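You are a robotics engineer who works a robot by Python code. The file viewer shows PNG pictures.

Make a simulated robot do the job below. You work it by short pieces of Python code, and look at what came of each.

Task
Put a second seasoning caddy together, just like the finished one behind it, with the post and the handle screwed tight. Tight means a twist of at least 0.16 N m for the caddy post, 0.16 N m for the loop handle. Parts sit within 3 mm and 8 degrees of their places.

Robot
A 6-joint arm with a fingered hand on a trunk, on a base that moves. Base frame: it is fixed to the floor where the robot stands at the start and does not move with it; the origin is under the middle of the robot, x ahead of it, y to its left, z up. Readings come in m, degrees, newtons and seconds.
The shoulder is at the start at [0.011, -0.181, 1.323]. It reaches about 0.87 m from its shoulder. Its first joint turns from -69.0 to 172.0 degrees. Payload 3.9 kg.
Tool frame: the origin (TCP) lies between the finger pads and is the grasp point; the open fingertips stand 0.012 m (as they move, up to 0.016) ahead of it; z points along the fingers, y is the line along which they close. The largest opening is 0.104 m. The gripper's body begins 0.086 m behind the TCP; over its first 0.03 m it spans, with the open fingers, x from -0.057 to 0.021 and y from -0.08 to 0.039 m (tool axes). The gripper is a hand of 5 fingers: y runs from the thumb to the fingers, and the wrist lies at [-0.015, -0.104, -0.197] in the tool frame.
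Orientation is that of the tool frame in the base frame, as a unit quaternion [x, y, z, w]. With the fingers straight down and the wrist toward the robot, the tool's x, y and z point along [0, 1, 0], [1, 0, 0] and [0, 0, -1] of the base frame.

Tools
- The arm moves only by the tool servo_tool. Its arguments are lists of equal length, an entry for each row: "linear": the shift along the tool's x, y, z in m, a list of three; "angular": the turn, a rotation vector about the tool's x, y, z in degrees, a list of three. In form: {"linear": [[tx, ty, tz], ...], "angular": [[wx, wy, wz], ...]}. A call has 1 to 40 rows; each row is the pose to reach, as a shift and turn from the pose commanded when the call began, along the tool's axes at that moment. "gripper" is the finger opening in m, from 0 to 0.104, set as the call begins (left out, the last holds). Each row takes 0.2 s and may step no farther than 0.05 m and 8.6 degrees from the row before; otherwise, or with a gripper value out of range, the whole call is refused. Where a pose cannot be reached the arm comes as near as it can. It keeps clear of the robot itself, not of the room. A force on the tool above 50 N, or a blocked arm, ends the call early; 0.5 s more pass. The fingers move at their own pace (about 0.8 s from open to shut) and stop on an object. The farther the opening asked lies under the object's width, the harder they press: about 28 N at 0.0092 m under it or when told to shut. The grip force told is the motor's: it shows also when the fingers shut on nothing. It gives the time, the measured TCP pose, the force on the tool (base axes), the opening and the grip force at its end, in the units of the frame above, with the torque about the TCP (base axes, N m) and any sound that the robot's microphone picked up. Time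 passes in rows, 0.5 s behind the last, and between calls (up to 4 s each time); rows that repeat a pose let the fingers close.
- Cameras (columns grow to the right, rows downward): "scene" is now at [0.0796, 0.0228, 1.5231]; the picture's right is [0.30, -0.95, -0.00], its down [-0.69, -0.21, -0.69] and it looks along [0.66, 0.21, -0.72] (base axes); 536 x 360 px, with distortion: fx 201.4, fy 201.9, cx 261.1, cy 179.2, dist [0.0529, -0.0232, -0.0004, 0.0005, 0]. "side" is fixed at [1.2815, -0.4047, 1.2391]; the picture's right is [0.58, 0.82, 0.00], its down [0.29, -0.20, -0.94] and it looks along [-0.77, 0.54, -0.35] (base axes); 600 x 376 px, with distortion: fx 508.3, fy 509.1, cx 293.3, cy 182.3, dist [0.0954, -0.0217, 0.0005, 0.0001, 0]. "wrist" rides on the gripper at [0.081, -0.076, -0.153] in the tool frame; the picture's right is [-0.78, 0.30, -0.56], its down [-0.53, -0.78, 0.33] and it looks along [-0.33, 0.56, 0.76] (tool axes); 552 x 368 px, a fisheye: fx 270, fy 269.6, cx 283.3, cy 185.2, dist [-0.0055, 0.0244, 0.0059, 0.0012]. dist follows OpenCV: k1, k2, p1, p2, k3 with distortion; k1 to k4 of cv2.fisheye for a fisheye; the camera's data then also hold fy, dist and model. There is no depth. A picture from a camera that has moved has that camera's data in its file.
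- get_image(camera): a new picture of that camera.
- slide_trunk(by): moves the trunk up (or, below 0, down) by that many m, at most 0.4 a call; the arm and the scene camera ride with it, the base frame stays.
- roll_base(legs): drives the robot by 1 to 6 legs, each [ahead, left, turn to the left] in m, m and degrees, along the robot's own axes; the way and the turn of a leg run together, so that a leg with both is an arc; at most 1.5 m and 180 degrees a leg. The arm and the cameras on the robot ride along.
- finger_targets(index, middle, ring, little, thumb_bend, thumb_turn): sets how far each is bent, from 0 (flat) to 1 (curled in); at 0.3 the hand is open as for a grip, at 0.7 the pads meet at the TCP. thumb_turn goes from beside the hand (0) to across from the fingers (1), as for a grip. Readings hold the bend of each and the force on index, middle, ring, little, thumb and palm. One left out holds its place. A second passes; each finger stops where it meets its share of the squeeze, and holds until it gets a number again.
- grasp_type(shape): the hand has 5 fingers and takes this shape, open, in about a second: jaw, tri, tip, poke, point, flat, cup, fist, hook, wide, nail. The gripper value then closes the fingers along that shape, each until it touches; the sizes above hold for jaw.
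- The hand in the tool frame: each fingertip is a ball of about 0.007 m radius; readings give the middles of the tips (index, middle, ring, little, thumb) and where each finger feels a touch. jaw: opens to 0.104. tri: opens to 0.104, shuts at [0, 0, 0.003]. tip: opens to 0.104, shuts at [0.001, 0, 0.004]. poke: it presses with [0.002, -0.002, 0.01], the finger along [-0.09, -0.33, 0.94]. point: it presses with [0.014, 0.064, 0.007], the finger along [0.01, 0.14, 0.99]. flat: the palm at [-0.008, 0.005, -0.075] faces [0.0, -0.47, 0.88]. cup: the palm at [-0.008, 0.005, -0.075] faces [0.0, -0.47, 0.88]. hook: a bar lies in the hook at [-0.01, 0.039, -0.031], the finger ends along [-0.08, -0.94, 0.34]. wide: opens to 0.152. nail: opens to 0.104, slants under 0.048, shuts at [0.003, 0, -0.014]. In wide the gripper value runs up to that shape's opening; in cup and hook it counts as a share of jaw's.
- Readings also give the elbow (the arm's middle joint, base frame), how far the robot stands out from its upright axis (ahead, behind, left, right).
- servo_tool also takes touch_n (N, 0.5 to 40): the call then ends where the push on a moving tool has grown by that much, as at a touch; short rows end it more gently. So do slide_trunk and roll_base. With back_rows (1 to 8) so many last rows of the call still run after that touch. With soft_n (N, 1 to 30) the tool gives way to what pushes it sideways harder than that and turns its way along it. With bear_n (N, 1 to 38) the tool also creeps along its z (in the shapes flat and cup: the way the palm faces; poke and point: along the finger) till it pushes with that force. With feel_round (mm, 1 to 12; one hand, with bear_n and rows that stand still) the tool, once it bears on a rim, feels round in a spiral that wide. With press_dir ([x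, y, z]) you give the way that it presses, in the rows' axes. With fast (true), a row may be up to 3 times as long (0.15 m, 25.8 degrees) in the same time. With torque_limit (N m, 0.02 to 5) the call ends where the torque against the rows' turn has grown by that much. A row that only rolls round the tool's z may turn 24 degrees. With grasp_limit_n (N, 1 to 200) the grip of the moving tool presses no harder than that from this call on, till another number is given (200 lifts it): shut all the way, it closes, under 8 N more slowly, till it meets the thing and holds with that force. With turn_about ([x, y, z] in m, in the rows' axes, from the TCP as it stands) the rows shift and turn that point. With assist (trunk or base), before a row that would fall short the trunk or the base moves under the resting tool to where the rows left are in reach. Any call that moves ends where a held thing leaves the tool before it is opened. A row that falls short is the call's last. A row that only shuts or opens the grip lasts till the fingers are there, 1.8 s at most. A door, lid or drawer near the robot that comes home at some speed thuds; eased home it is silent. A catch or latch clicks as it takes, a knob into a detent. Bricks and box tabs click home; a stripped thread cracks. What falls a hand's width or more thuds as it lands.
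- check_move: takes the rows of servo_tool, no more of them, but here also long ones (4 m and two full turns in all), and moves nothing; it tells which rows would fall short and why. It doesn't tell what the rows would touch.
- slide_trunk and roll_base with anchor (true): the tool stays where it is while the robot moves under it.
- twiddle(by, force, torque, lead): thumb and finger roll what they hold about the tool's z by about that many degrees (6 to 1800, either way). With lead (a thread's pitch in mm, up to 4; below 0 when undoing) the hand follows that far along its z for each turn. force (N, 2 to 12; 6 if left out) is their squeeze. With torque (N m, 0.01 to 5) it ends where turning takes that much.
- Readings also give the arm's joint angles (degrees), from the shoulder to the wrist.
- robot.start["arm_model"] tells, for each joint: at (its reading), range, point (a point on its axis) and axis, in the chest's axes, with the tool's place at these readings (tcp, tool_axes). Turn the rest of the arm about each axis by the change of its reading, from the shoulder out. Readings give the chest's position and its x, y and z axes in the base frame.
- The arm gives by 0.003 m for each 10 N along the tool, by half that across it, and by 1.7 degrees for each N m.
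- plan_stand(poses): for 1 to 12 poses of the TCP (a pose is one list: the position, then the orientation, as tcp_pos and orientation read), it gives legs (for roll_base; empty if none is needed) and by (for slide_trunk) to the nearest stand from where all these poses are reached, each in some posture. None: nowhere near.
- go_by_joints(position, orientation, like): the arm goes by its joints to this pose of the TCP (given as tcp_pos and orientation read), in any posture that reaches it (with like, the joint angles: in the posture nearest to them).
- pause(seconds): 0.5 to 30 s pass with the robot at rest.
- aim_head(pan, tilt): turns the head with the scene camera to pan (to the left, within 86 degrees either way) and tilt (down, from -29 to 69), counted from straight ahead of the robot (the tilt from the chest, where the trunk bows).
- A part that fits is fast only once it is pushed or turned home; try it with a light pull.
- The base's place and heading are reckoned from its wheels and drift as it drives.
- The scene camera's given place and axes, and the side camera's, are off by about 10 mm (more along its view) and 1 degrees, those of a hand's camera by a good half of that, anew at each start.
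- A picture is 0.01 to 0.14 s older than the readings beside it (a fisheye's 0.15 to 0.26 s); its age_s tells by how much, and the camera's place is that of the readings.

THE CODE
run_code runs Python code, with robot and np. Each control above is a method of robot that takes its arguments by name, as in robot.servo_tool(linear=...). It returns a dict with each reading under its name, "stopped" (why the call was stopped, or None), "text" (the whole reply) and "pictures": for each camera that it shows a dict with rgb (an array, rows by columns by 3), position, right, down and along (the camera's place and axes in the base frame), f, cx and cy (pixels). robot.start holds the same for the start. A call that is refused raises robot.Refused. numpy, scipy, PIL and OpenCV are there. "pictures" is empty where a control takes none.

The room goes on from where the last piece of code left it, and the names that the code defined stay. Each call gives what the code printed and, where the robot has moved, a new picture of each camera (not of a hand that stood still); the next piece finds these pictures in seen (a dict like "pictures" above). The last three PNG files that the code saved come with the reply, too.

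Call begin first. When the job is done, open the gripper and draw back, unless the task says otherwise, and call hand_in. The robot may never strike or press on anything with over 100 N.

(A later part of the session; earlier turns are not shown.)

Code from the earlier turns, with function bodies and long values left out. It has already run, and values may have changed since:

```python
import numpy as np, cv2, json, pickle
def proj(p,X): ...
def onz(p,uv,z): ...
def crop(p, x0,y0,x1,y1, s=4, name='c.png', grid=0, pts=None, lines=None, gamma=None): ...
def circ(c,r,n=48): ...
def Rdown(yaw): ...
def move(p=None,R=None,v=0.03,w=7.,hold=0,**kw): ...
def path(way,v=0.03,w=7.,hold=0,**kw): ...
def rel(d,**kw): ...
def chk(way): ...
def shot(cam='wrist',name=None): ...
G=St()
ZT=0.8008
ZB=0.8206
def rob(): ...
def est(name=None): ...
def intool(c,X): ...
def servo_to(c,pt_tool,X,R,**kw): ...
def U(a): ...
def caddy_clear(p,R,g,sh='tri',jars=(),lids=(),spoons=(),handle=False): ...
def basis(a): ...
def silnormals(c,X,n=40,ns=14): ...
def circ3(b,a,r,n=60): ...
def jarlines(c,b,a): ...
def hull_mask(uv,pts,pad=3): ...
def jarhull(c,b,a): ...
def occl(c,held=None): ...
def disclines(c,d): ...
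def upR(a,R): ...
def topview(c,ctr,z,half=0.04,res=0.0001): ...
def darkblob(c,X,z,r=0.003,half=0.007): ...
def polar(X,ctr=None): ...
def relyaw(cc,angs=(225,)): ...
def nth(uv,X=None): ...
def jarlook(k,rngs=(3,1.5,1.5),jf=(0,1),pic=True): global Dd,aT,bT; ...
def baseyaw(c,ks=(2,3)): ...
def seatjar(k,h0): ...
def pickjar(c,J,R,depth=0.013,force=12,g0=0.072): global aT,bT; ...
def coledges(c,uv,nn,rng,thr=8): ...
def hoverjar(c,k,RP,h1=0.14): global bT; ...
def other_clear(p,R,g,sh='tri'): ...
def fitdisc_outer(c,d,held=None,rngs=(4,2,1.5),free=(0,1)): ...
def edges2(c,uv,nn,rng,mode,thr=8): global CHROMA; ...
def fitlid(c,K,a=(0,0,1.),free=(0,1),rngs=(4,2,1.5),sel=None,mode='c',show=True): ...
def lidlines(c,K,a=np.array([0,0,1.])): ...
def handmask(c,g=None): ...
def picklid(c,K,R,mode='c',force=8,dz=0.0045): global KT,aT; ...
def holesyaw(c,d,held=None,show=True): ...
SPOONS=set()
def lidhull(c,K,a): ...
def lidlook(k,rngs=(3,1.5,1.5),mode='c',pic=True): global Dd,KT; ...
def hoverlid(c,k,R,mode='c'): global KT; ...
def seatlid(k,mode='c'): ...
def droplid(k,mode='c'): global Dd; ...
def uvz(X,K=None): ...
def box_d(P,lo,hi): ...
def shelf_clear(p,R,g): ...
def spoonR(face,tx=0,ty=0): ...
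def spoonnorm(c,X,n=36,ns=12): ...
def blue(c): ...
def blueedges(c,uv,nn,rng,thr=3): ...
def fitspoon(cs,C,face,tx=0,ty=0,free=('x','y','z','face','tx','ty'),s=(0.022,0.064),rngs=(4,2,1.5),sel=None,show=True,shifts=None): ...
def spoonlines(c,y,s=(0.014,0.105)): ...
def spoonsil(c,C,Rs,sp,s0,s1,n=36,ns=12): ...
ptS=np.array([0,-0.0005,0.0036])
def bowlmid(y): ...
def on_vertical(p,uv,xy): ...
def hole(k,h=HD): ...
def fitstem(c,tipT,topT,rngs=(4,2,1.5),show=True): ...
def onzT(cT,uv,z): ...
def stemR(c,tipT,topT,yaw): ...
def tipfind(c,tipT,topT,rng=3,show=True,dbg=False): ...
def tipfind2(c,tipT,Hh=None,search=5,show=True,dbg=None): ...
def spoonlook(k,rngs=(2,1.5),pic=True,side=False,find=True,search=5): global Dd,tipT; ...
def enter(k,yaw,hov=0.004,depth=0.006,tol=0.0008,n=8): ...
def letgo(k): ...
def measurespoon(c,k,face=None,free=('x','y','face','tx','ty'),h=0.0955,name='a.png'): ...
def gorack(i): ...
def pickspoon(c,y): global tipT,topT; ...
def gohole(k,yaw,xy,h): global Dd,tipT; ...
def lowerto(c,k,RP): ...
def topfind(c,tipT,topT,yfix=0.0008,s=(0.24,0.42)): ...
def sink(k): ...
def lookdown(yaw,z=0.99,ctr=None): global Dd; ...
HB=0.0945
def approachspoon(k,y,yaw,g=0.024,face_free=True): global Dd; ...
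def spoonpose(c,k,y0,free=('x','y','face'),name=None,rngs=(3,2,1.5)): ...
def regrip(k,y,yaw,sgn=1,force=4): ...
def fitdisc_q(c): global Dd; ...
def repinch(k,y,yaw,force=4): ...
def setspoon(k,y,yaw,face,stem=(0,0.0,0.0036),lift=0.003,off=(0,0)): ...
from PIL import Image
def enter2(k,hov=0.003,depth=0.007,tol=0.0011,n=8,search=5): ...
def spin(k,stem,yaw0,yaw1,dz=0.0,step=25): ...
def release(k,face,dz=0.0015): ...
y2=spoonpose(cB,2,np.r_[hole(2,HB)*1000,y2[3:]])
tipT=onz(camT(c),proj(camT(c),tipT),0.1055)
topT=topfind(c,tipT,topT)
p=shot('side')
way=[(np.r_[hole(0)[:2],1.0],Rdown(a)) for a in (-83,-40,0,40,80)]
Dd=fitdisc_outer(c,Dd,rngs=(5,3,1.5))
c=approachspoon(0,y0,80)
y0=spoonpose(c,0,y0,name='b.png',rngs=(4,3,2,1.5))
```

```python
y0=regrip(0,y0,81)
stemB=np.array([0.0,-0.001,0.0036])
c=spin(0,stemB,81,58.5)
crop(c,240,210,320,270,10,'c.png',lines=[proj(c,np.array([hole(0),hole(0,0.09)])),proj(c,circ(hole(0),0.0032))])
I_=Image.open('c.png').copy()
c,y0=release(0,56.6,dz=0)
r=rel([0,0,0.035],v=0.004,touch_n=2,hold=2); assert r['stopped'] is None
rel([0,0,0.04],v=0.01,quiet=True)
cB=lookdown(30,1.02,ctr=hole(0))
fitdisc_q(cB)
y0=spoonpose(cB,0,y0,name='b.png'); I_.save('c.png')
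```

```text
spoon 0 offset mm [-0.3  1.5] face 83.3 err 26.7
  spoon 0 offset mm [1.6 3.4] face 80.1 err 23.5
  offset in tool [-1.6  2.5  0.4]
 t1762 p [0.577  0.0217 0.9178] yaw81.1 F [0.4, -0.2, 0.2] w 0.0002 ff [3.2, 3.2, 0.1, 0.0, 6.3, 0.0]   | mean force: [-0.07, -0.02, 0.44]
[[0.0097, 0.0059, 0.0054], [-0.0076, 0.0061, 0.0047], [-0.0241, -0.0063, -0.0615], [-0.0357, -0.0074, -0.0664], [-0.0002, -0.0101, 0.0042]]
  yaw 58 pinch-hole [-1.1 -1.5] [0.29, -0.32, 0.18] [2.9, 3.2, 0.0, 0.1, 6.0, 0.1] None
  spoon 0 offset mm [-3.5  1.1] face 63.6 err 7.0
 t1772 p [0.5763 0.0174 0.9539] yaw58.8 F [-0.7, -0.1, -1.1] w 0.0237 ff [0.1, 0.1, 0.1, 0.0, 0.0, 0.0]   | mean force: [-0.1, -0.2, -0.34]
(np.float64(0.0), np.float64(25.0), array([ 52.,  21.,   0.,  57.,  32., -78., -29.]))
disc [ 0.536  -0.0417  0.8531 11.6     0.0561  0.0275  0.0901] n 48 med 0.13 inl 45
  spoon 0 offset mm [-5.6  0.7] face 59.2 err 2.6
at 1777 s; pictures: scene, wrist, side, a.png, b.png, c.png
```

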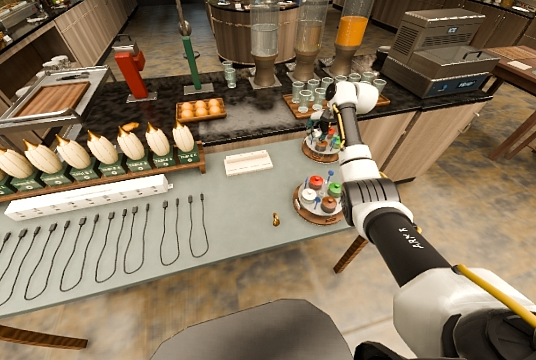

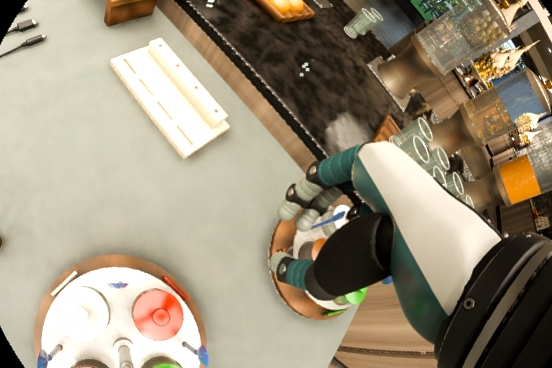

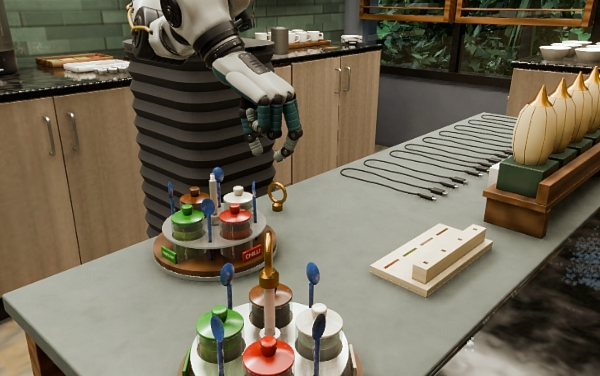

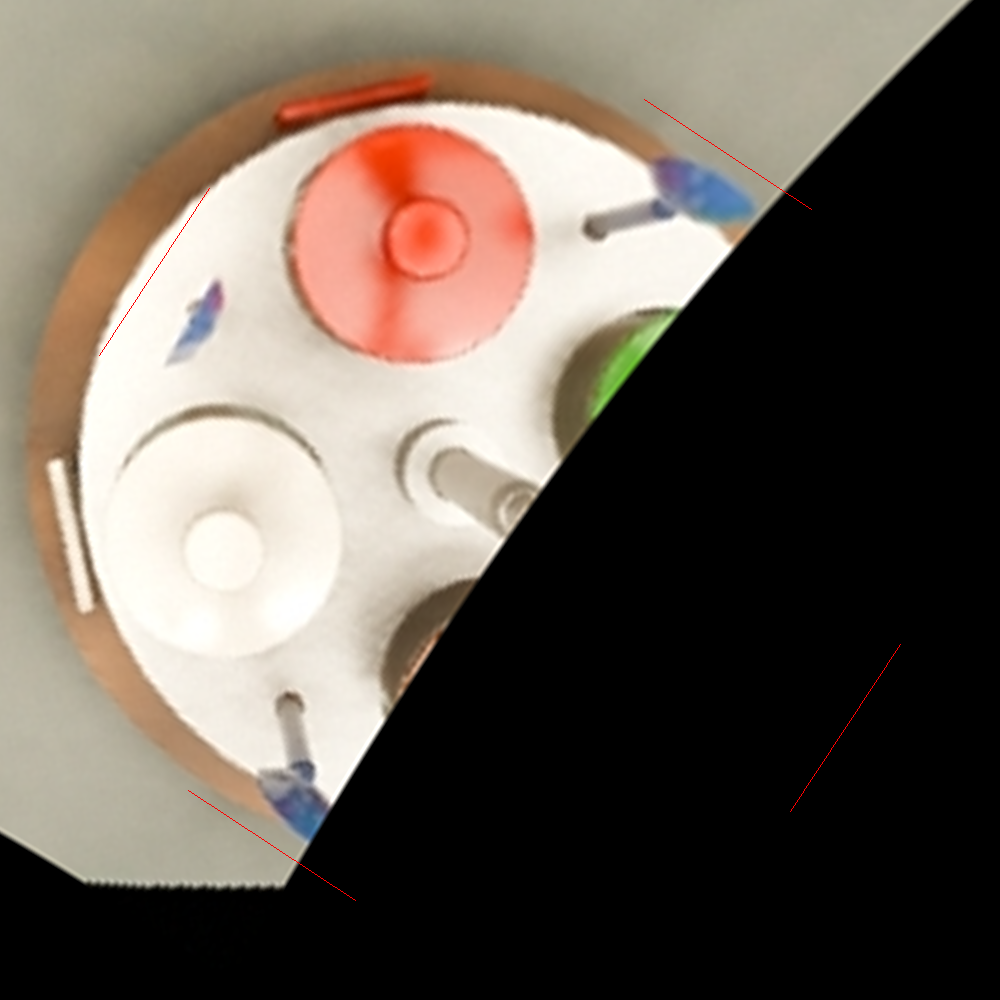

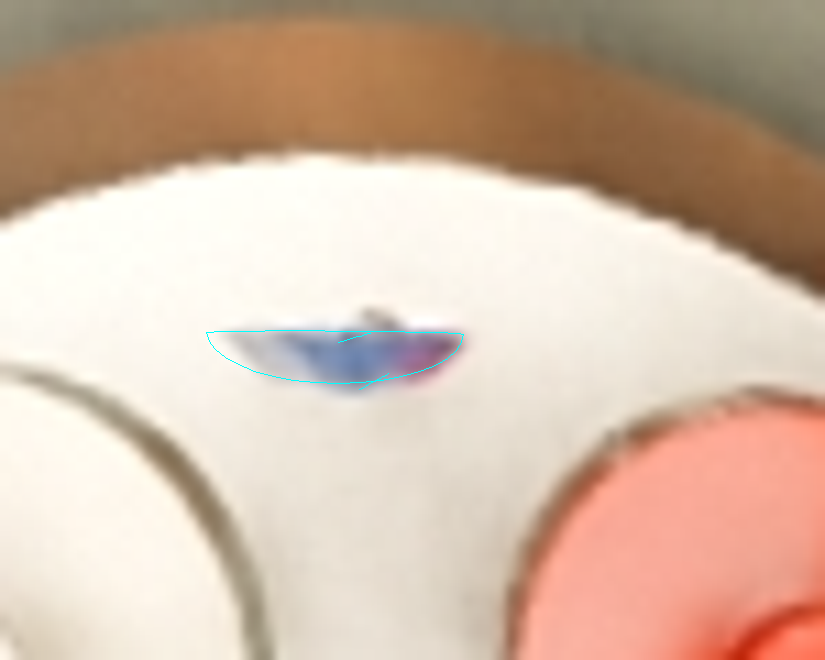

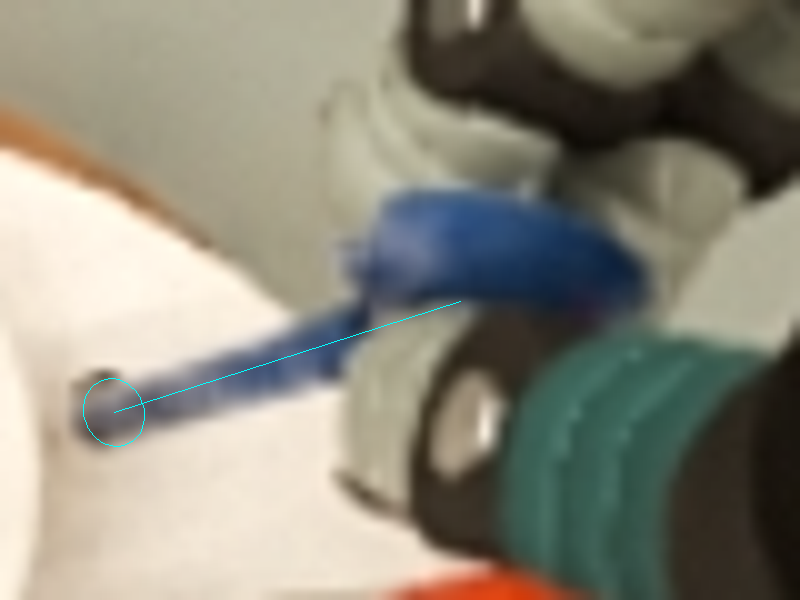

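```python
def centre(k,stem,yaw,off=(0,0),tol=0.0006,n=4):
    stem=np.array(stem)
    for i in range(n):
        c=est(); fitdisc_q(c); P=c['tp']+c['tR']@stem; e=P[:2]-hole(k)[:2]-off; print('  pinch-target',(e*1000).round(1))
        if i and np.hypot(*e)<tol: break
        if i==0: servo_to(c,stem,np.r_[hole(k)[:2]+off,P[2]],Rdown(yaw),v=0.0015,w=3,hold=3)
        else: rel([-0.8*e[0],-0.8*e[1],0],hold=3,quiet=True)
    return c
def topcheck(k,y,yaw,z=0.99):
    r=rel([0,0,0.035],v=0.004,touch_n=2,hold=2,quiet=True); assert r['stopped'] is None
    rel([0,0,0.04],v=0.01,quiet=True)
    c=lookdown(yaw,z,ctr=hole(k)); fitdisc_q(c); return spoonpose(c,k,y,name='b.png',rngs=(4,3,2,1.5))
r=path([(np.r_[hole(0)[:2],1.02],Rdown(58))],v=0.018,hold=2,quiet=True)
y0[:2]=hole(0)[:2]*1000+[-4.5,0.7]
y0=regrip(0,y0,58)
c=centre(0,stemB,56,off=np.array([0.0012,-0.0002]))
crop(c,240,210,320,270,10,'c.png',lines=[proj(c,np.array([hole(0),hole(0,0.09)])),proj(c,circ(hole(0),0.0032))])
I_=Image.open('c.png').copy()
c,y0=release(0,56.6,dz=0)
y0=topcheck(0,y0,30,1.02); I_.save('c.png')
```

```text
spoon 0 offset mm [-4.7  0.9] face 62.6 err 6.0
  spoon 0 offset mm [-2.4  1.3] face 60.2 err 3.6
  offset in tool [-1.7  2.6  0.2]
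 t1791 p [0.5719 0.0196 0.9182] yaw58.0 F [0.1, -0.1, -0.5] w 0.0006 ff [2.4, 1.8, 0.1, 0.0, 4.0, 0.1]   | mean force: [0.02, 0.12, 0.19]
[[0.0095, 0.0042, 0.0051], [-0.0085, 0.0072, 0.0041], [-0.025, -0.0064, -0.0615], [-0.0363, -0.0064, -0.0676], [0.0, -0.0104, 0.0027]]
  pinch-target [-4.2  1.8]
  pinch-target [0.5 0.4]
  pinch-target [0.4 0.3]
  spoon 0 offset mm [ 5.8 -1.3] face 52.9 err -3.7
(np.float64(0.0), np.float64(25.0), array([ 52.,  21.,   0.,  57.,  32., -78., -29.]))
disc [ 0.5361 -0.0405  0.8531 11.6     0.0561  0.0275  0.0901] n 52 med 0.16 inl 48
  spoon 0 offset mm [ 2.4 -1.8] face 50.2 err -6.4
at 1806 s; pictures: scene, wrist, side, a.png, b.png, c.png
```

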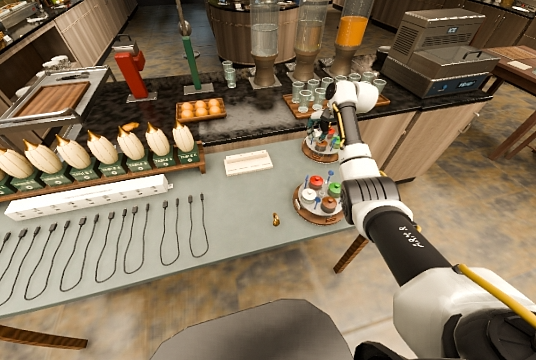

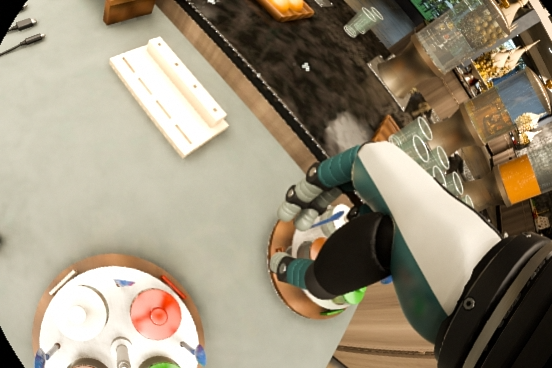

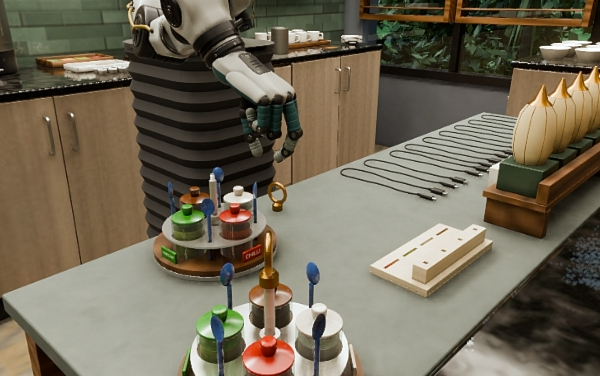

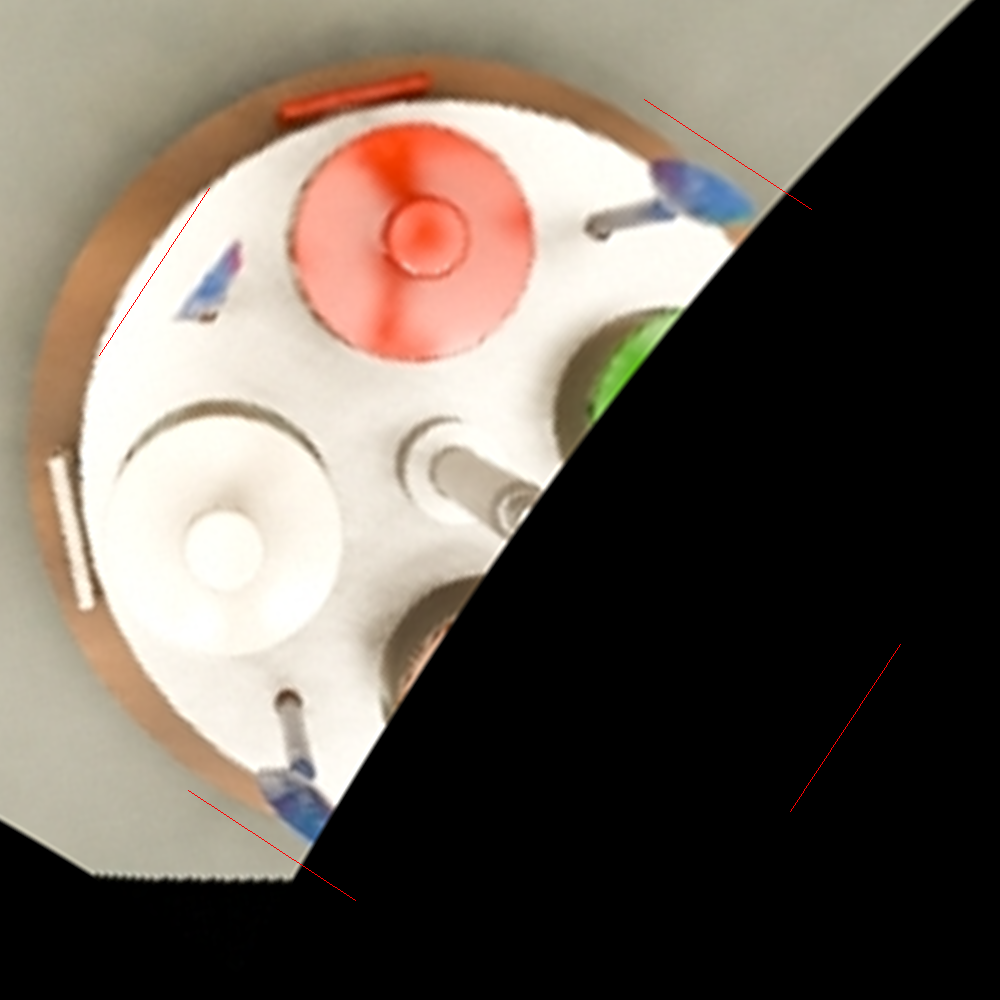

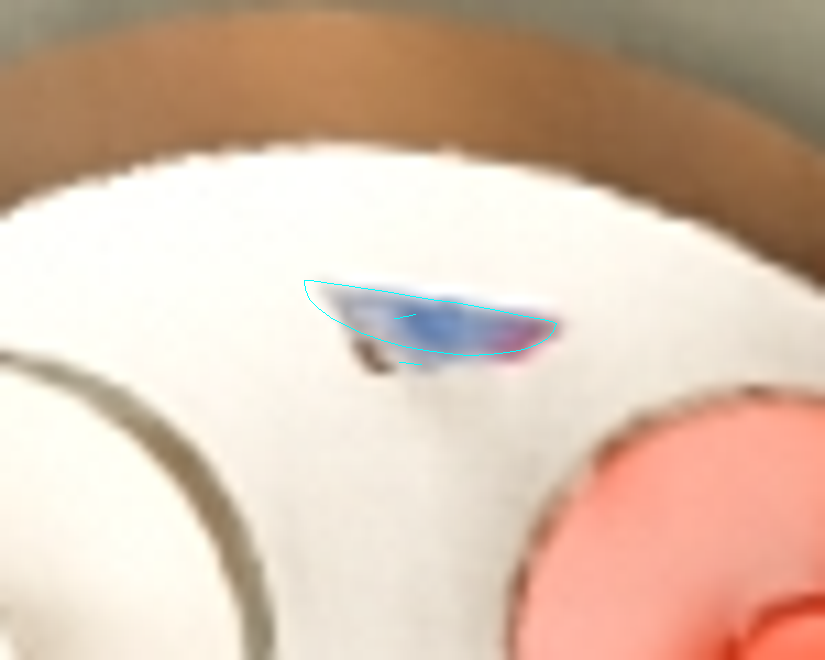

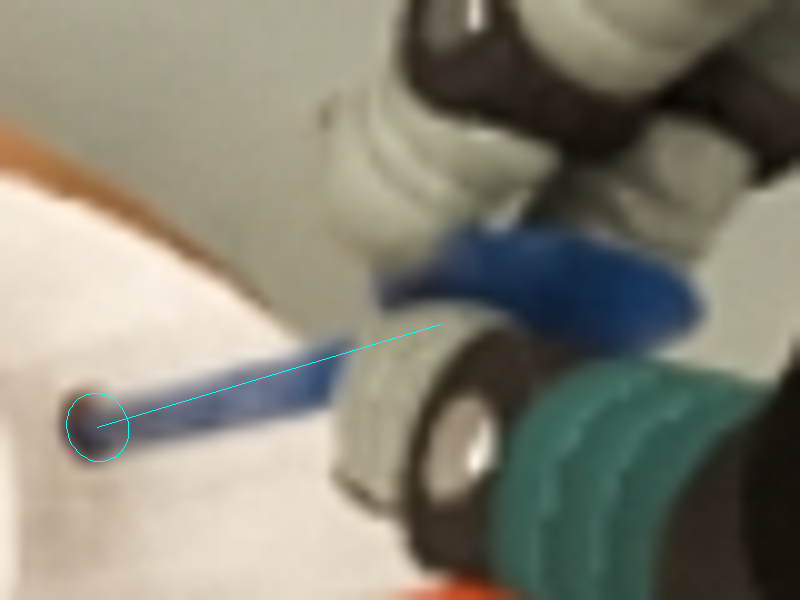

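```python
def regrip2(k,off,face,yaw):
    """off: the stem's offset at the bowl, from the top view"""
    R=Rdown(yaw); X=lambda:np.r_[hole(k)[:2]+np.array(off)+0.001*U(face)[:2],ZB+HB]
    path([(np.r_[G.p[:2],max(G.p[2],0.99)],G.R),(np.r_[hole(k)[:2],max(G.p[2],0.99)],R)],v=0.018,hold=1,quiet=True,gripper=0.024)
    for dz,v in ((0.05,0.012),(0.028,0.005)):
        c=est(); fitdisc_q(c) if dz<0.04 else None; servo_to(c,ptS,X()+[0,0,dz],R,v=v,hold=4)
    c=est(); fitdisc_q(c); servo_to(c,ptS,X()+[0,0,0.026],R,v=0.004,hold=1)
    r=rel([0,0,-0.026],v=0.003,touch_n=1.5,hold=1,quiet=True); assert r['stopped'] is None; move(hold=4,quiet=True)
    for i in range(3):
        c=est(); fitdisc_q(c); e=intool(c,X())-ptS; print('  offset in tool',(e*1000).round(1))
        if np.linalg.norm(e[:2])<0.0007: break
        rel(0.8*G.R@e,hold=3,quiet=True)
    y=np.r_[(hole(k)[:2]+np.array(off))*1000,(ZB+HB)*1000,face,np.degrees(np.array(off)/0.073),y2[6:]]
    crop(c,240,210,320,270,10,'a.png',lines=spoonlines(c,y,(0.014,0.06)))
    move(gripper=0.012,hold=4,grasp_limit_n=4,quiet=True)
    r=move(gripper=0.0,hold=8,grasp_limit_n=4); print(r['fingertips']); return e,r
e,r=regrip2(0,(0.0032,-0.0033),51.3,53)
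c=est(); crop(c,240,210,320,270,10,'b.png',lines=[proj(c,np.array([hole(0),hole(0,0.09)])),proj(c,circ(hole(0),0.0032))])
```

```text
offset in tool [ 0.  -0.2 -0.4]
 t1821 p [0.578  0.0151 0.9177] yaw52.9 F [-0.5, 0.7, -0.5] w 0.0018 ff [2.4, 1.7, 0.0, 0.1, 3.9, 0.1]   | mean force: [0.15, 0.32, -0.04]
[[0.0097, 0.0061, 0.0051], [-0.0084, 0.0068, 0.004], [-0.0253, -0.0059, -0.0624], [-0.0364, -0.0055, -0.0681], [-0.001, -0.01, 0.0023]]
at 1821 s; pictures: scene, wrist, side, a.png, b.png
```

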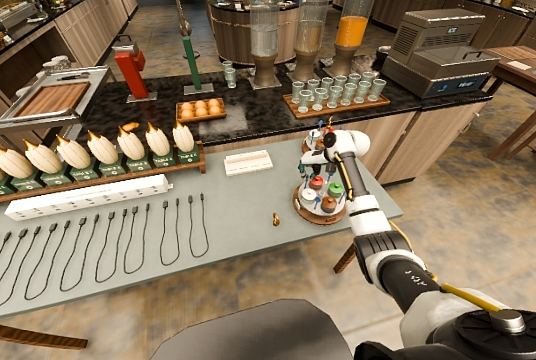

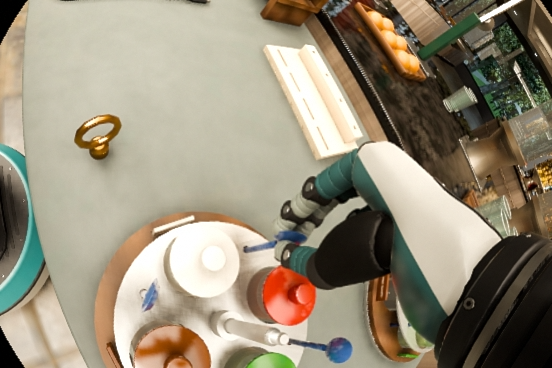

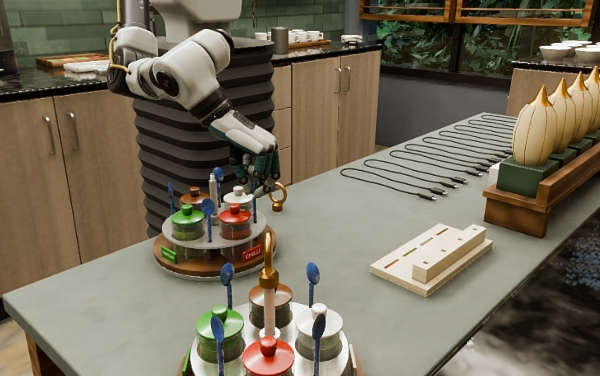

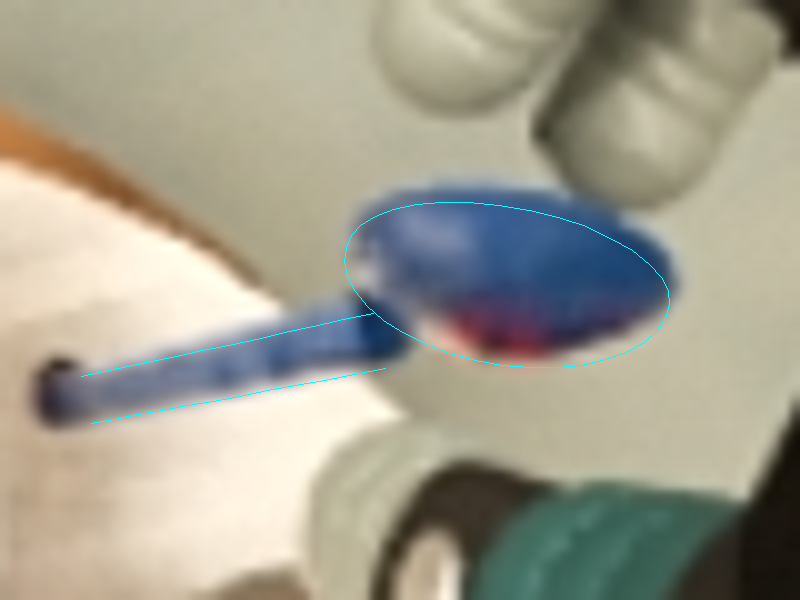

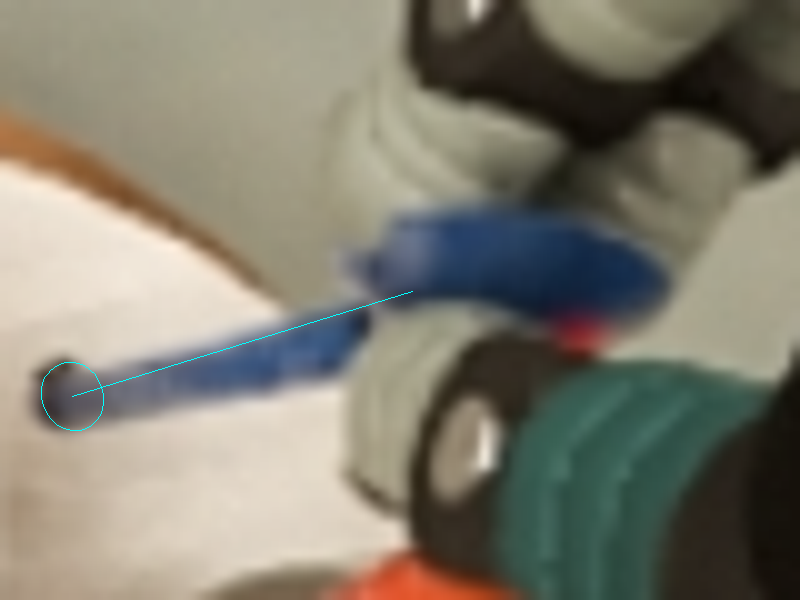

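```python
c=centre(0,(0.0003,-0.0016,0.0036),57,off=np.array([-0.0006,0.0]))
crop(c,240,210,320,270,10,'c.png',lines=[proj(c,np.array([hole(0),hole(0,0.09)])),proj(c,circ(hole(0),0.0032))])
I_=Image.open('c.png').copy()
c,y0=release(0,56.6,dz=0)
y0=topcheck(0,y0,30,1.02); I_.save('c.png')
```

```text
pinch-target [ 3.7 -2.9]
  pinch-target [-0.4 -0.6]
  pinch-target [-0.1 -0.4]
  spoon 0 offset mm [0.9 2.1] face 65.5 err 8.9
(np.float64(0.0), np.float64(25.0), array([ 52.,  21.,   0.,  57.,  32., -78., -29.]))
disc [ 0.5363 -0.0417  0.8531 11.6     0.0561  0.0275  0.0901] n 49 med 0.15 inl 45
  spoon 0 offset mm [-1.8  1.5] face 61.2 err 4.6
at 1835 s; pictures: scene, wrist, side, a.png, b.png, c.png
```

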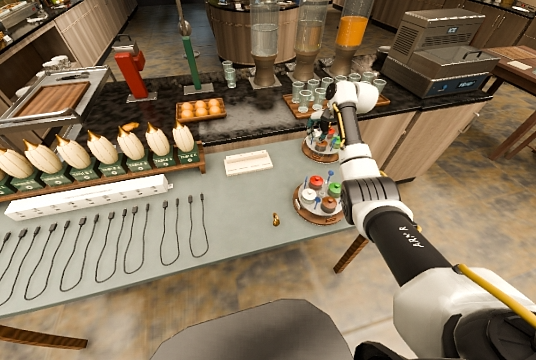

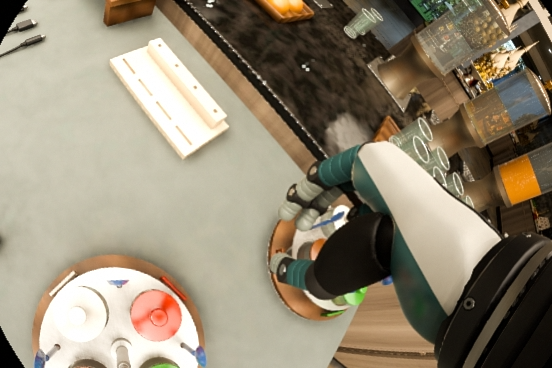

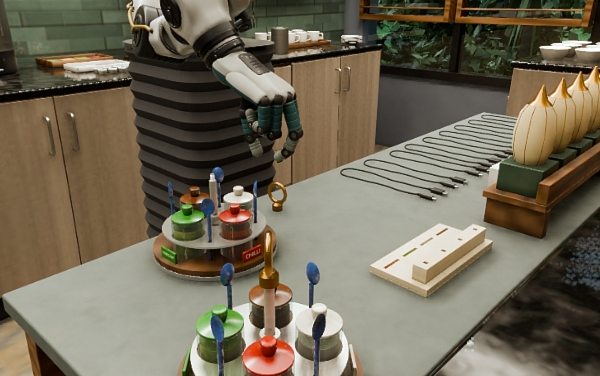

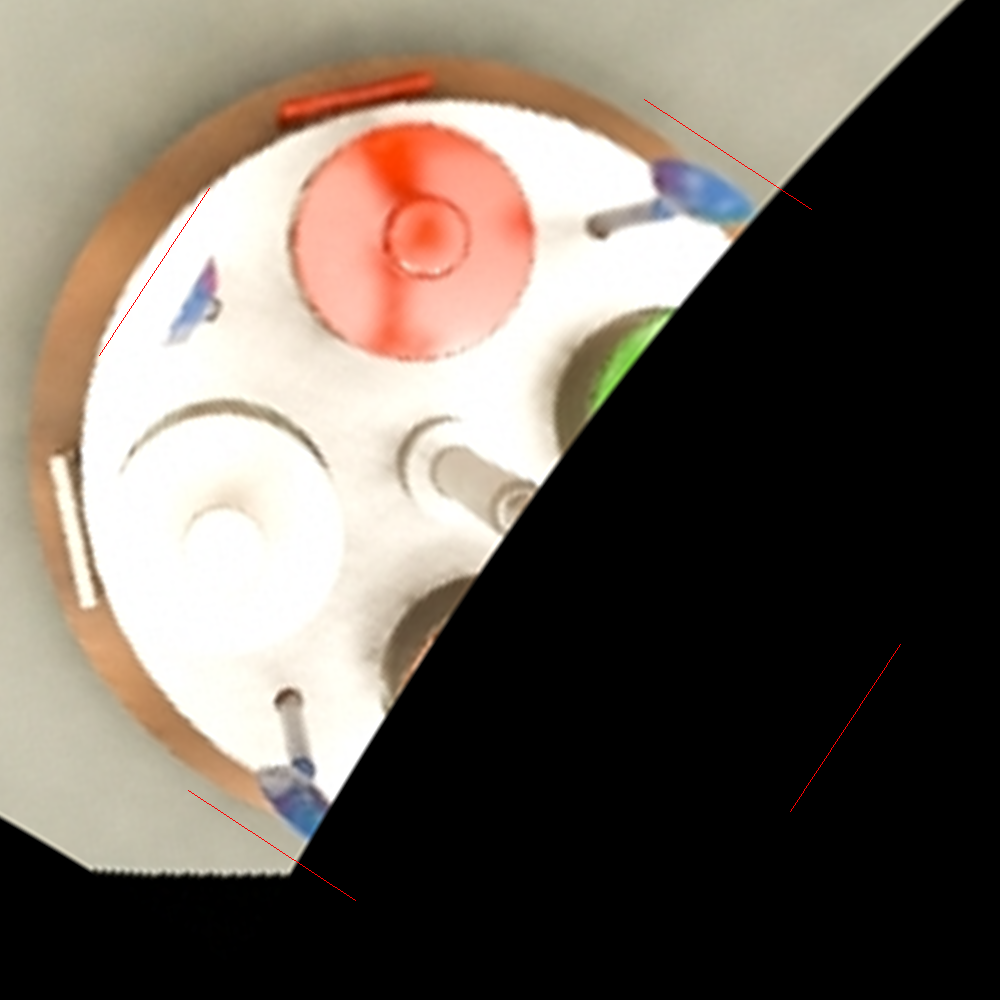

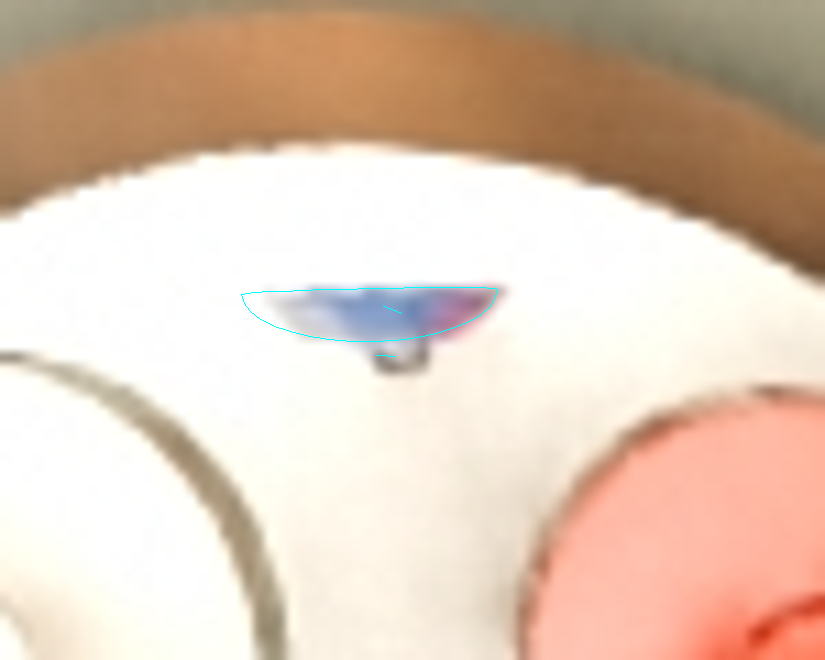

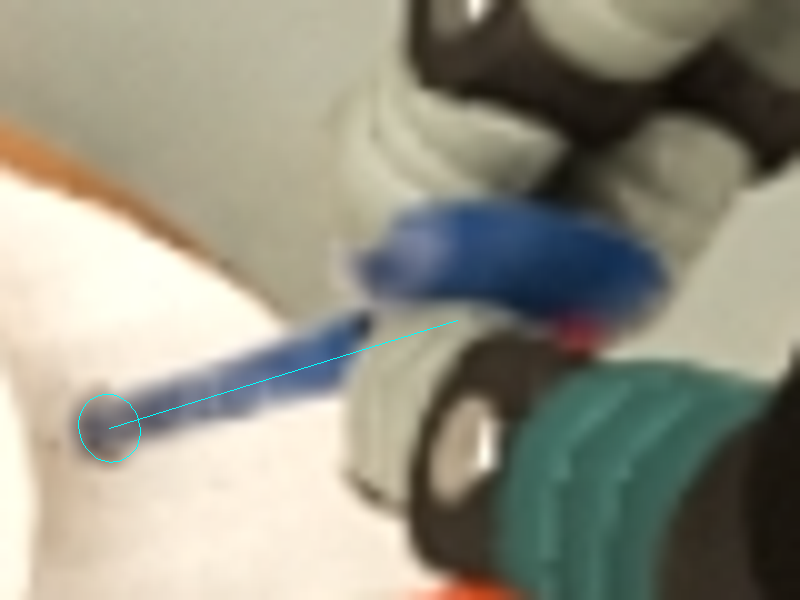

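```python
print(chk([(hole(3,0.2),Rdown(0)),(hole(3,0.17),Rdown(-33)),(hole(3,0.098),Rdown(-33))]))
path([(np.r_[hole(3)[:2],1.0],Rdown(-33))],v=0.015,hold=4,quiet=True)
c=est(); Dd=fitdisc_outer(c,Dd,rngs=(5,3,1.5))
e,r=regrip2(3,(-0.0025,-0.0018),325,-34)
c=est(); crop(c,240,210,320,270,10,'b.png',lines=[proj(c,np.array([hole(3),hole(3,0.09)])),proj(c,circ(hole(3),0.0032))])
```

```text
(np.float64(0.1), np.float64(28.0), array([ 24.,  17.,   0.,  80.,  -8., -76.,  41.]))
disc [ 0.5373 -0.0402  0.8531 11.6     0.0561  0.0275  0.0901] n 56 med 0.15 inl 56
  offset in tool [-0.6  0.1 -0.4]
 t1850 p [ 0.5953 -0.0823  0.9179] yaw-34.3 F [0.2, -0.4, 0.6] w 0.0011 ff [2.3, 2.0, 0.0, 0.1, 4.1, 0.0]   | mean force: [-0.07, -0.11, -0.03]
[[0.0094, 0.0065, 0.004], [-0.0089, 0.0077, 0.0041], [-0.0247, -0.0065, -0.0616], [-0.0374, -0.0069, -0.068], [-0.0001, -0.0087, 0.0027]]
at 1850 s; pictures: scene, wrist, side, a.png, b.png
```

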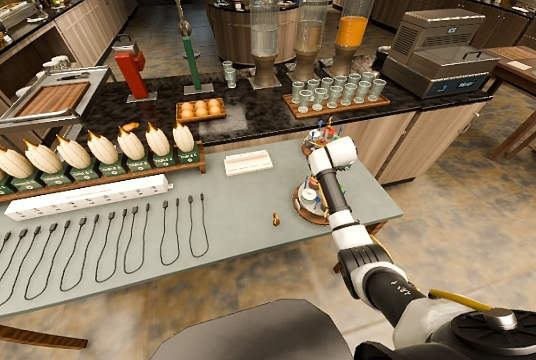

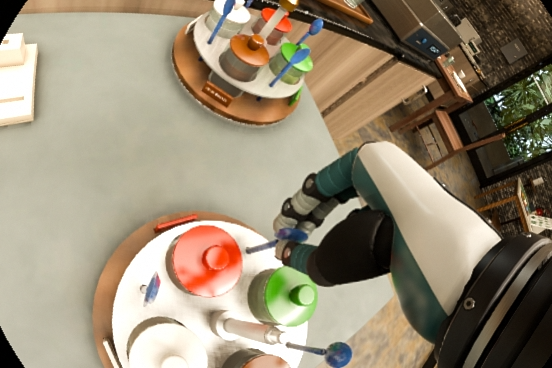

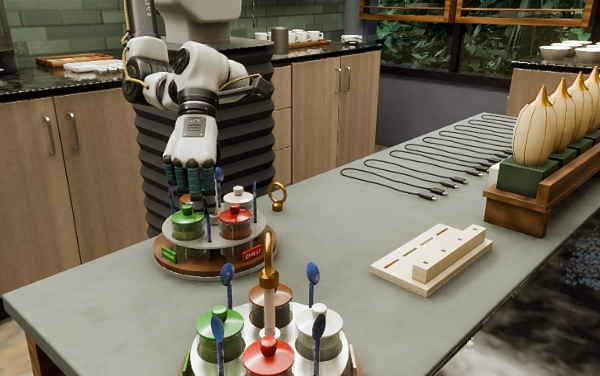

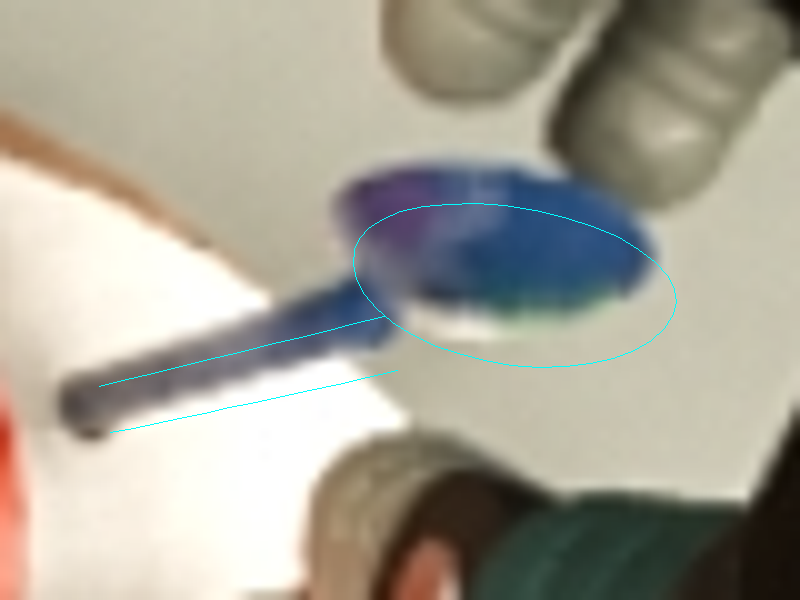

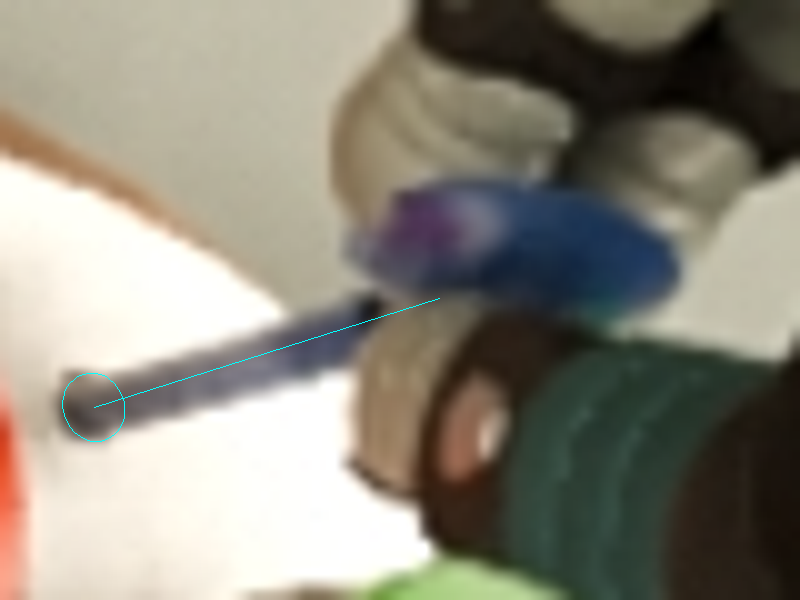

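```python
z=ZB+0.108
d=onz(c,np.array([240+65.7-0.5,210+25.0-0.5]),z)-onz(c,np.array([240+68.0-0.5,210+27.5-0.5]),z); print(d)
rel([d[0],d[1],0],v=0.0015,hold=3,quiet=True)
c=est(); fitdisc_q(c)
crop(c,240,210,320,270,10,'c.png',lines=[proj(c,np.array([hole(3),hole(3,0.09)])),proj(c,circ(hole(3),0.0032))])
I_=Image.open('c.png').copy()
c,y3=release(3,326.6,dz=0)
y3=topcheck(3,y3,15,1.0); I_.save('c.png')
```

```text
[0.002  0.0016 0.    ]
  spoon 3 offset mm [ 1.2 -3.2] face 331.8 err 5.2
(np.float64(0.1), np.float64(33.0), array([ 58.,  30.,   0.,  38.,  33., -66., -29.]))
disc [ 0.5352 -0.0407  0.8531 11.6     0.0561  0.0275  0.0901] n 37 med 0.16 inl 34
  spoon 3 offset mm [ 0.8 -0.6] face 328.1 err 1.5
at 1864 s; pictures: scene, wrist, side, a.png, b.png, c.png
```

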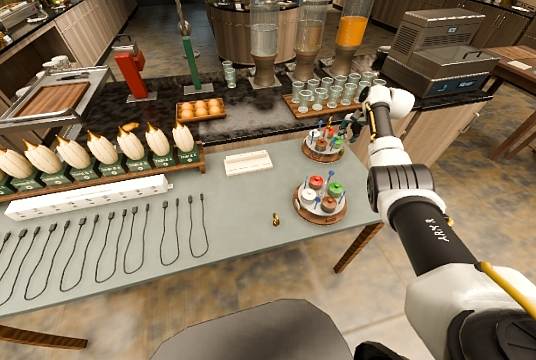

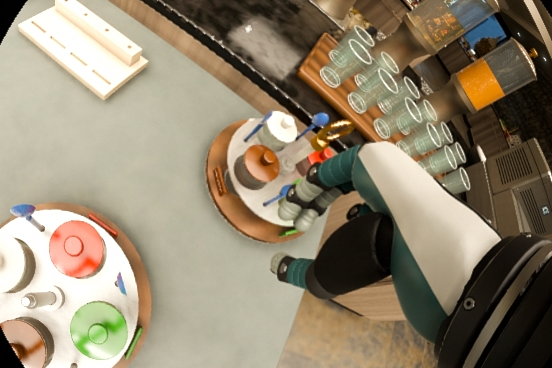

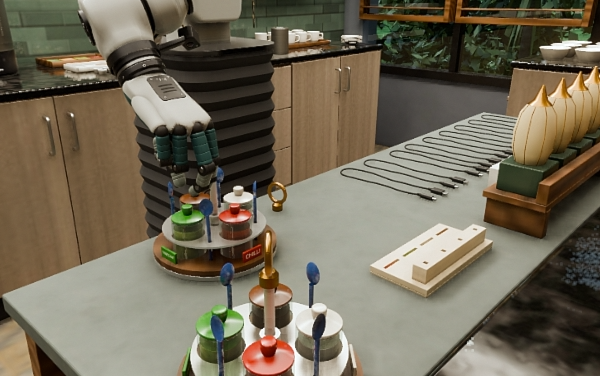

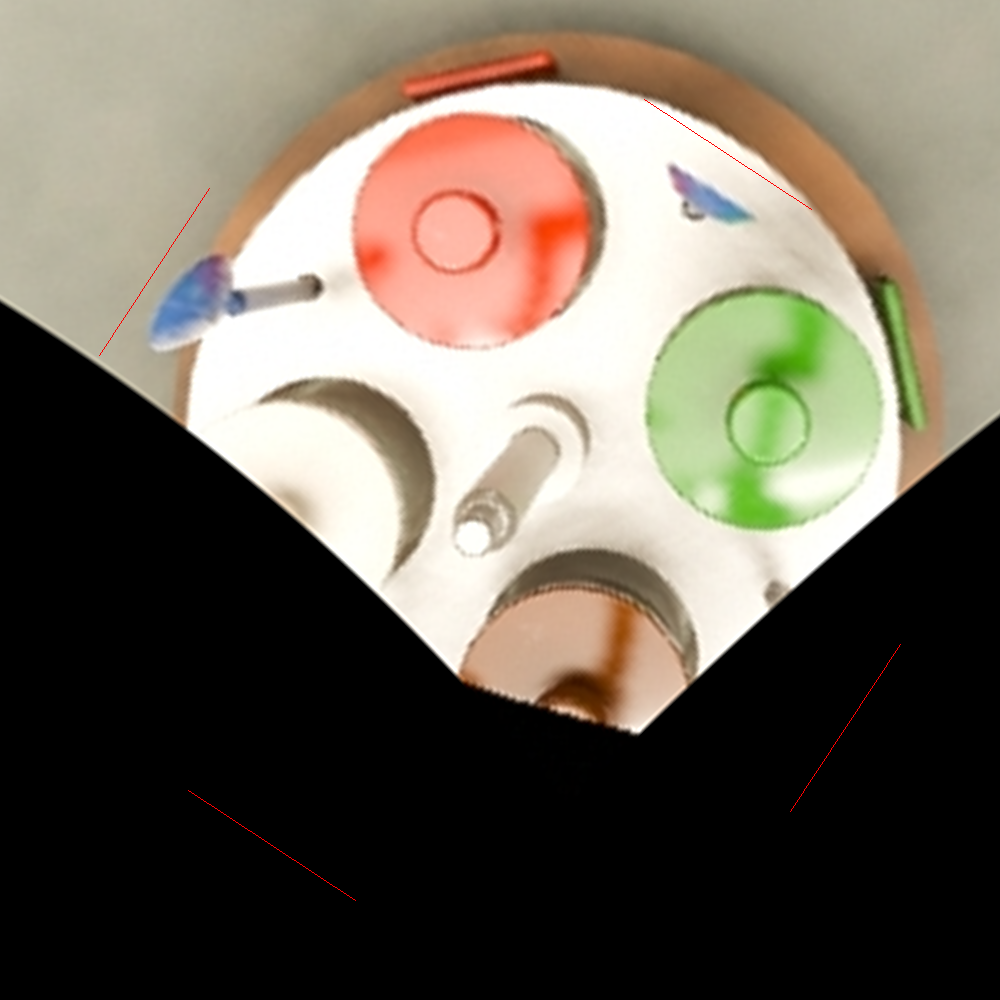

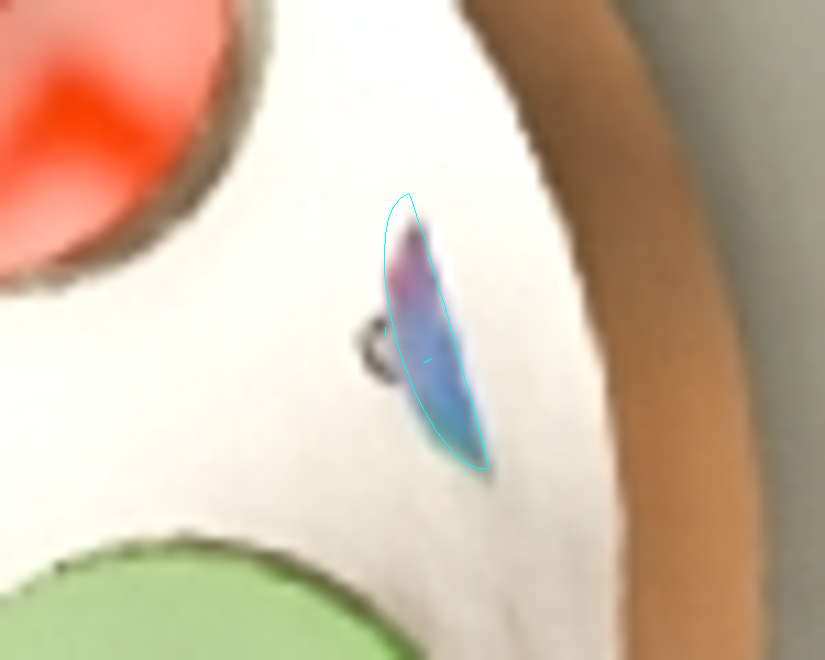

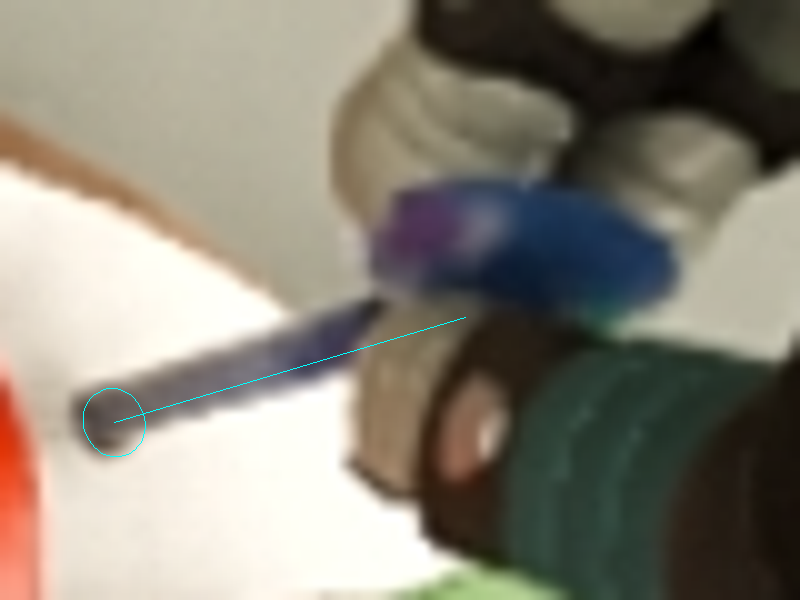

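```python
Hn=np.array([0.455,0.14,ZT+0.035])
views=[]
way=[(np.r_[G.p[:2],1.03],G.R),(np.r_[Hn[:2]+[0.03,0],1.03],Rdown(15))]
print(chk(way)); path(way,v=0.018,hold=1,quiet=True)
for yaw,dxy,z in ((15,[0.0,-0.0],0.92),(-45,[0.0,-0.01],0.92),(60,[0.03,0.01],0.92)):
    p=np.r_[Hn[:2]+dxy,z]; print(chk([(p,Rdown(yaw))]),caddy_clear(p,Rdown(yaw),0.024,'tri',(),(1,),(0,1)))
```

```text
(np.float64(0.1), np.float64(13.0), array([  20.,  -10.,    0.,  118.,   -8., -101.,   -7.]))
(np.float64(0.0), np.float64(13.0), array([  5., -10.,   0., 114.,  -7., -82.,  -7.])) {'post': 134, 'disc': 107, 'hub': 159, 'l1': 92, 's0': 106, 's1': 87}
(np.float64(0.0), np.float64(0.0), array([ 10., -23.,   0.,  98., -53., -83.,  50.])) {'post': 129, 'disc': 92, 'hub': 149, 'l1': 77, 's0': 104, 's1': 77}
(np.float64(0.0), np.float64(16.0), array([ 16.,   6.,   0., 104.,  32., -93., -39.])) {'post': 149, 'disc': 105, 'hub': 170, 'l1': 96, 's0': 113, 's1': 105}
at 1870 s; pictures: scene, wrist, side
```

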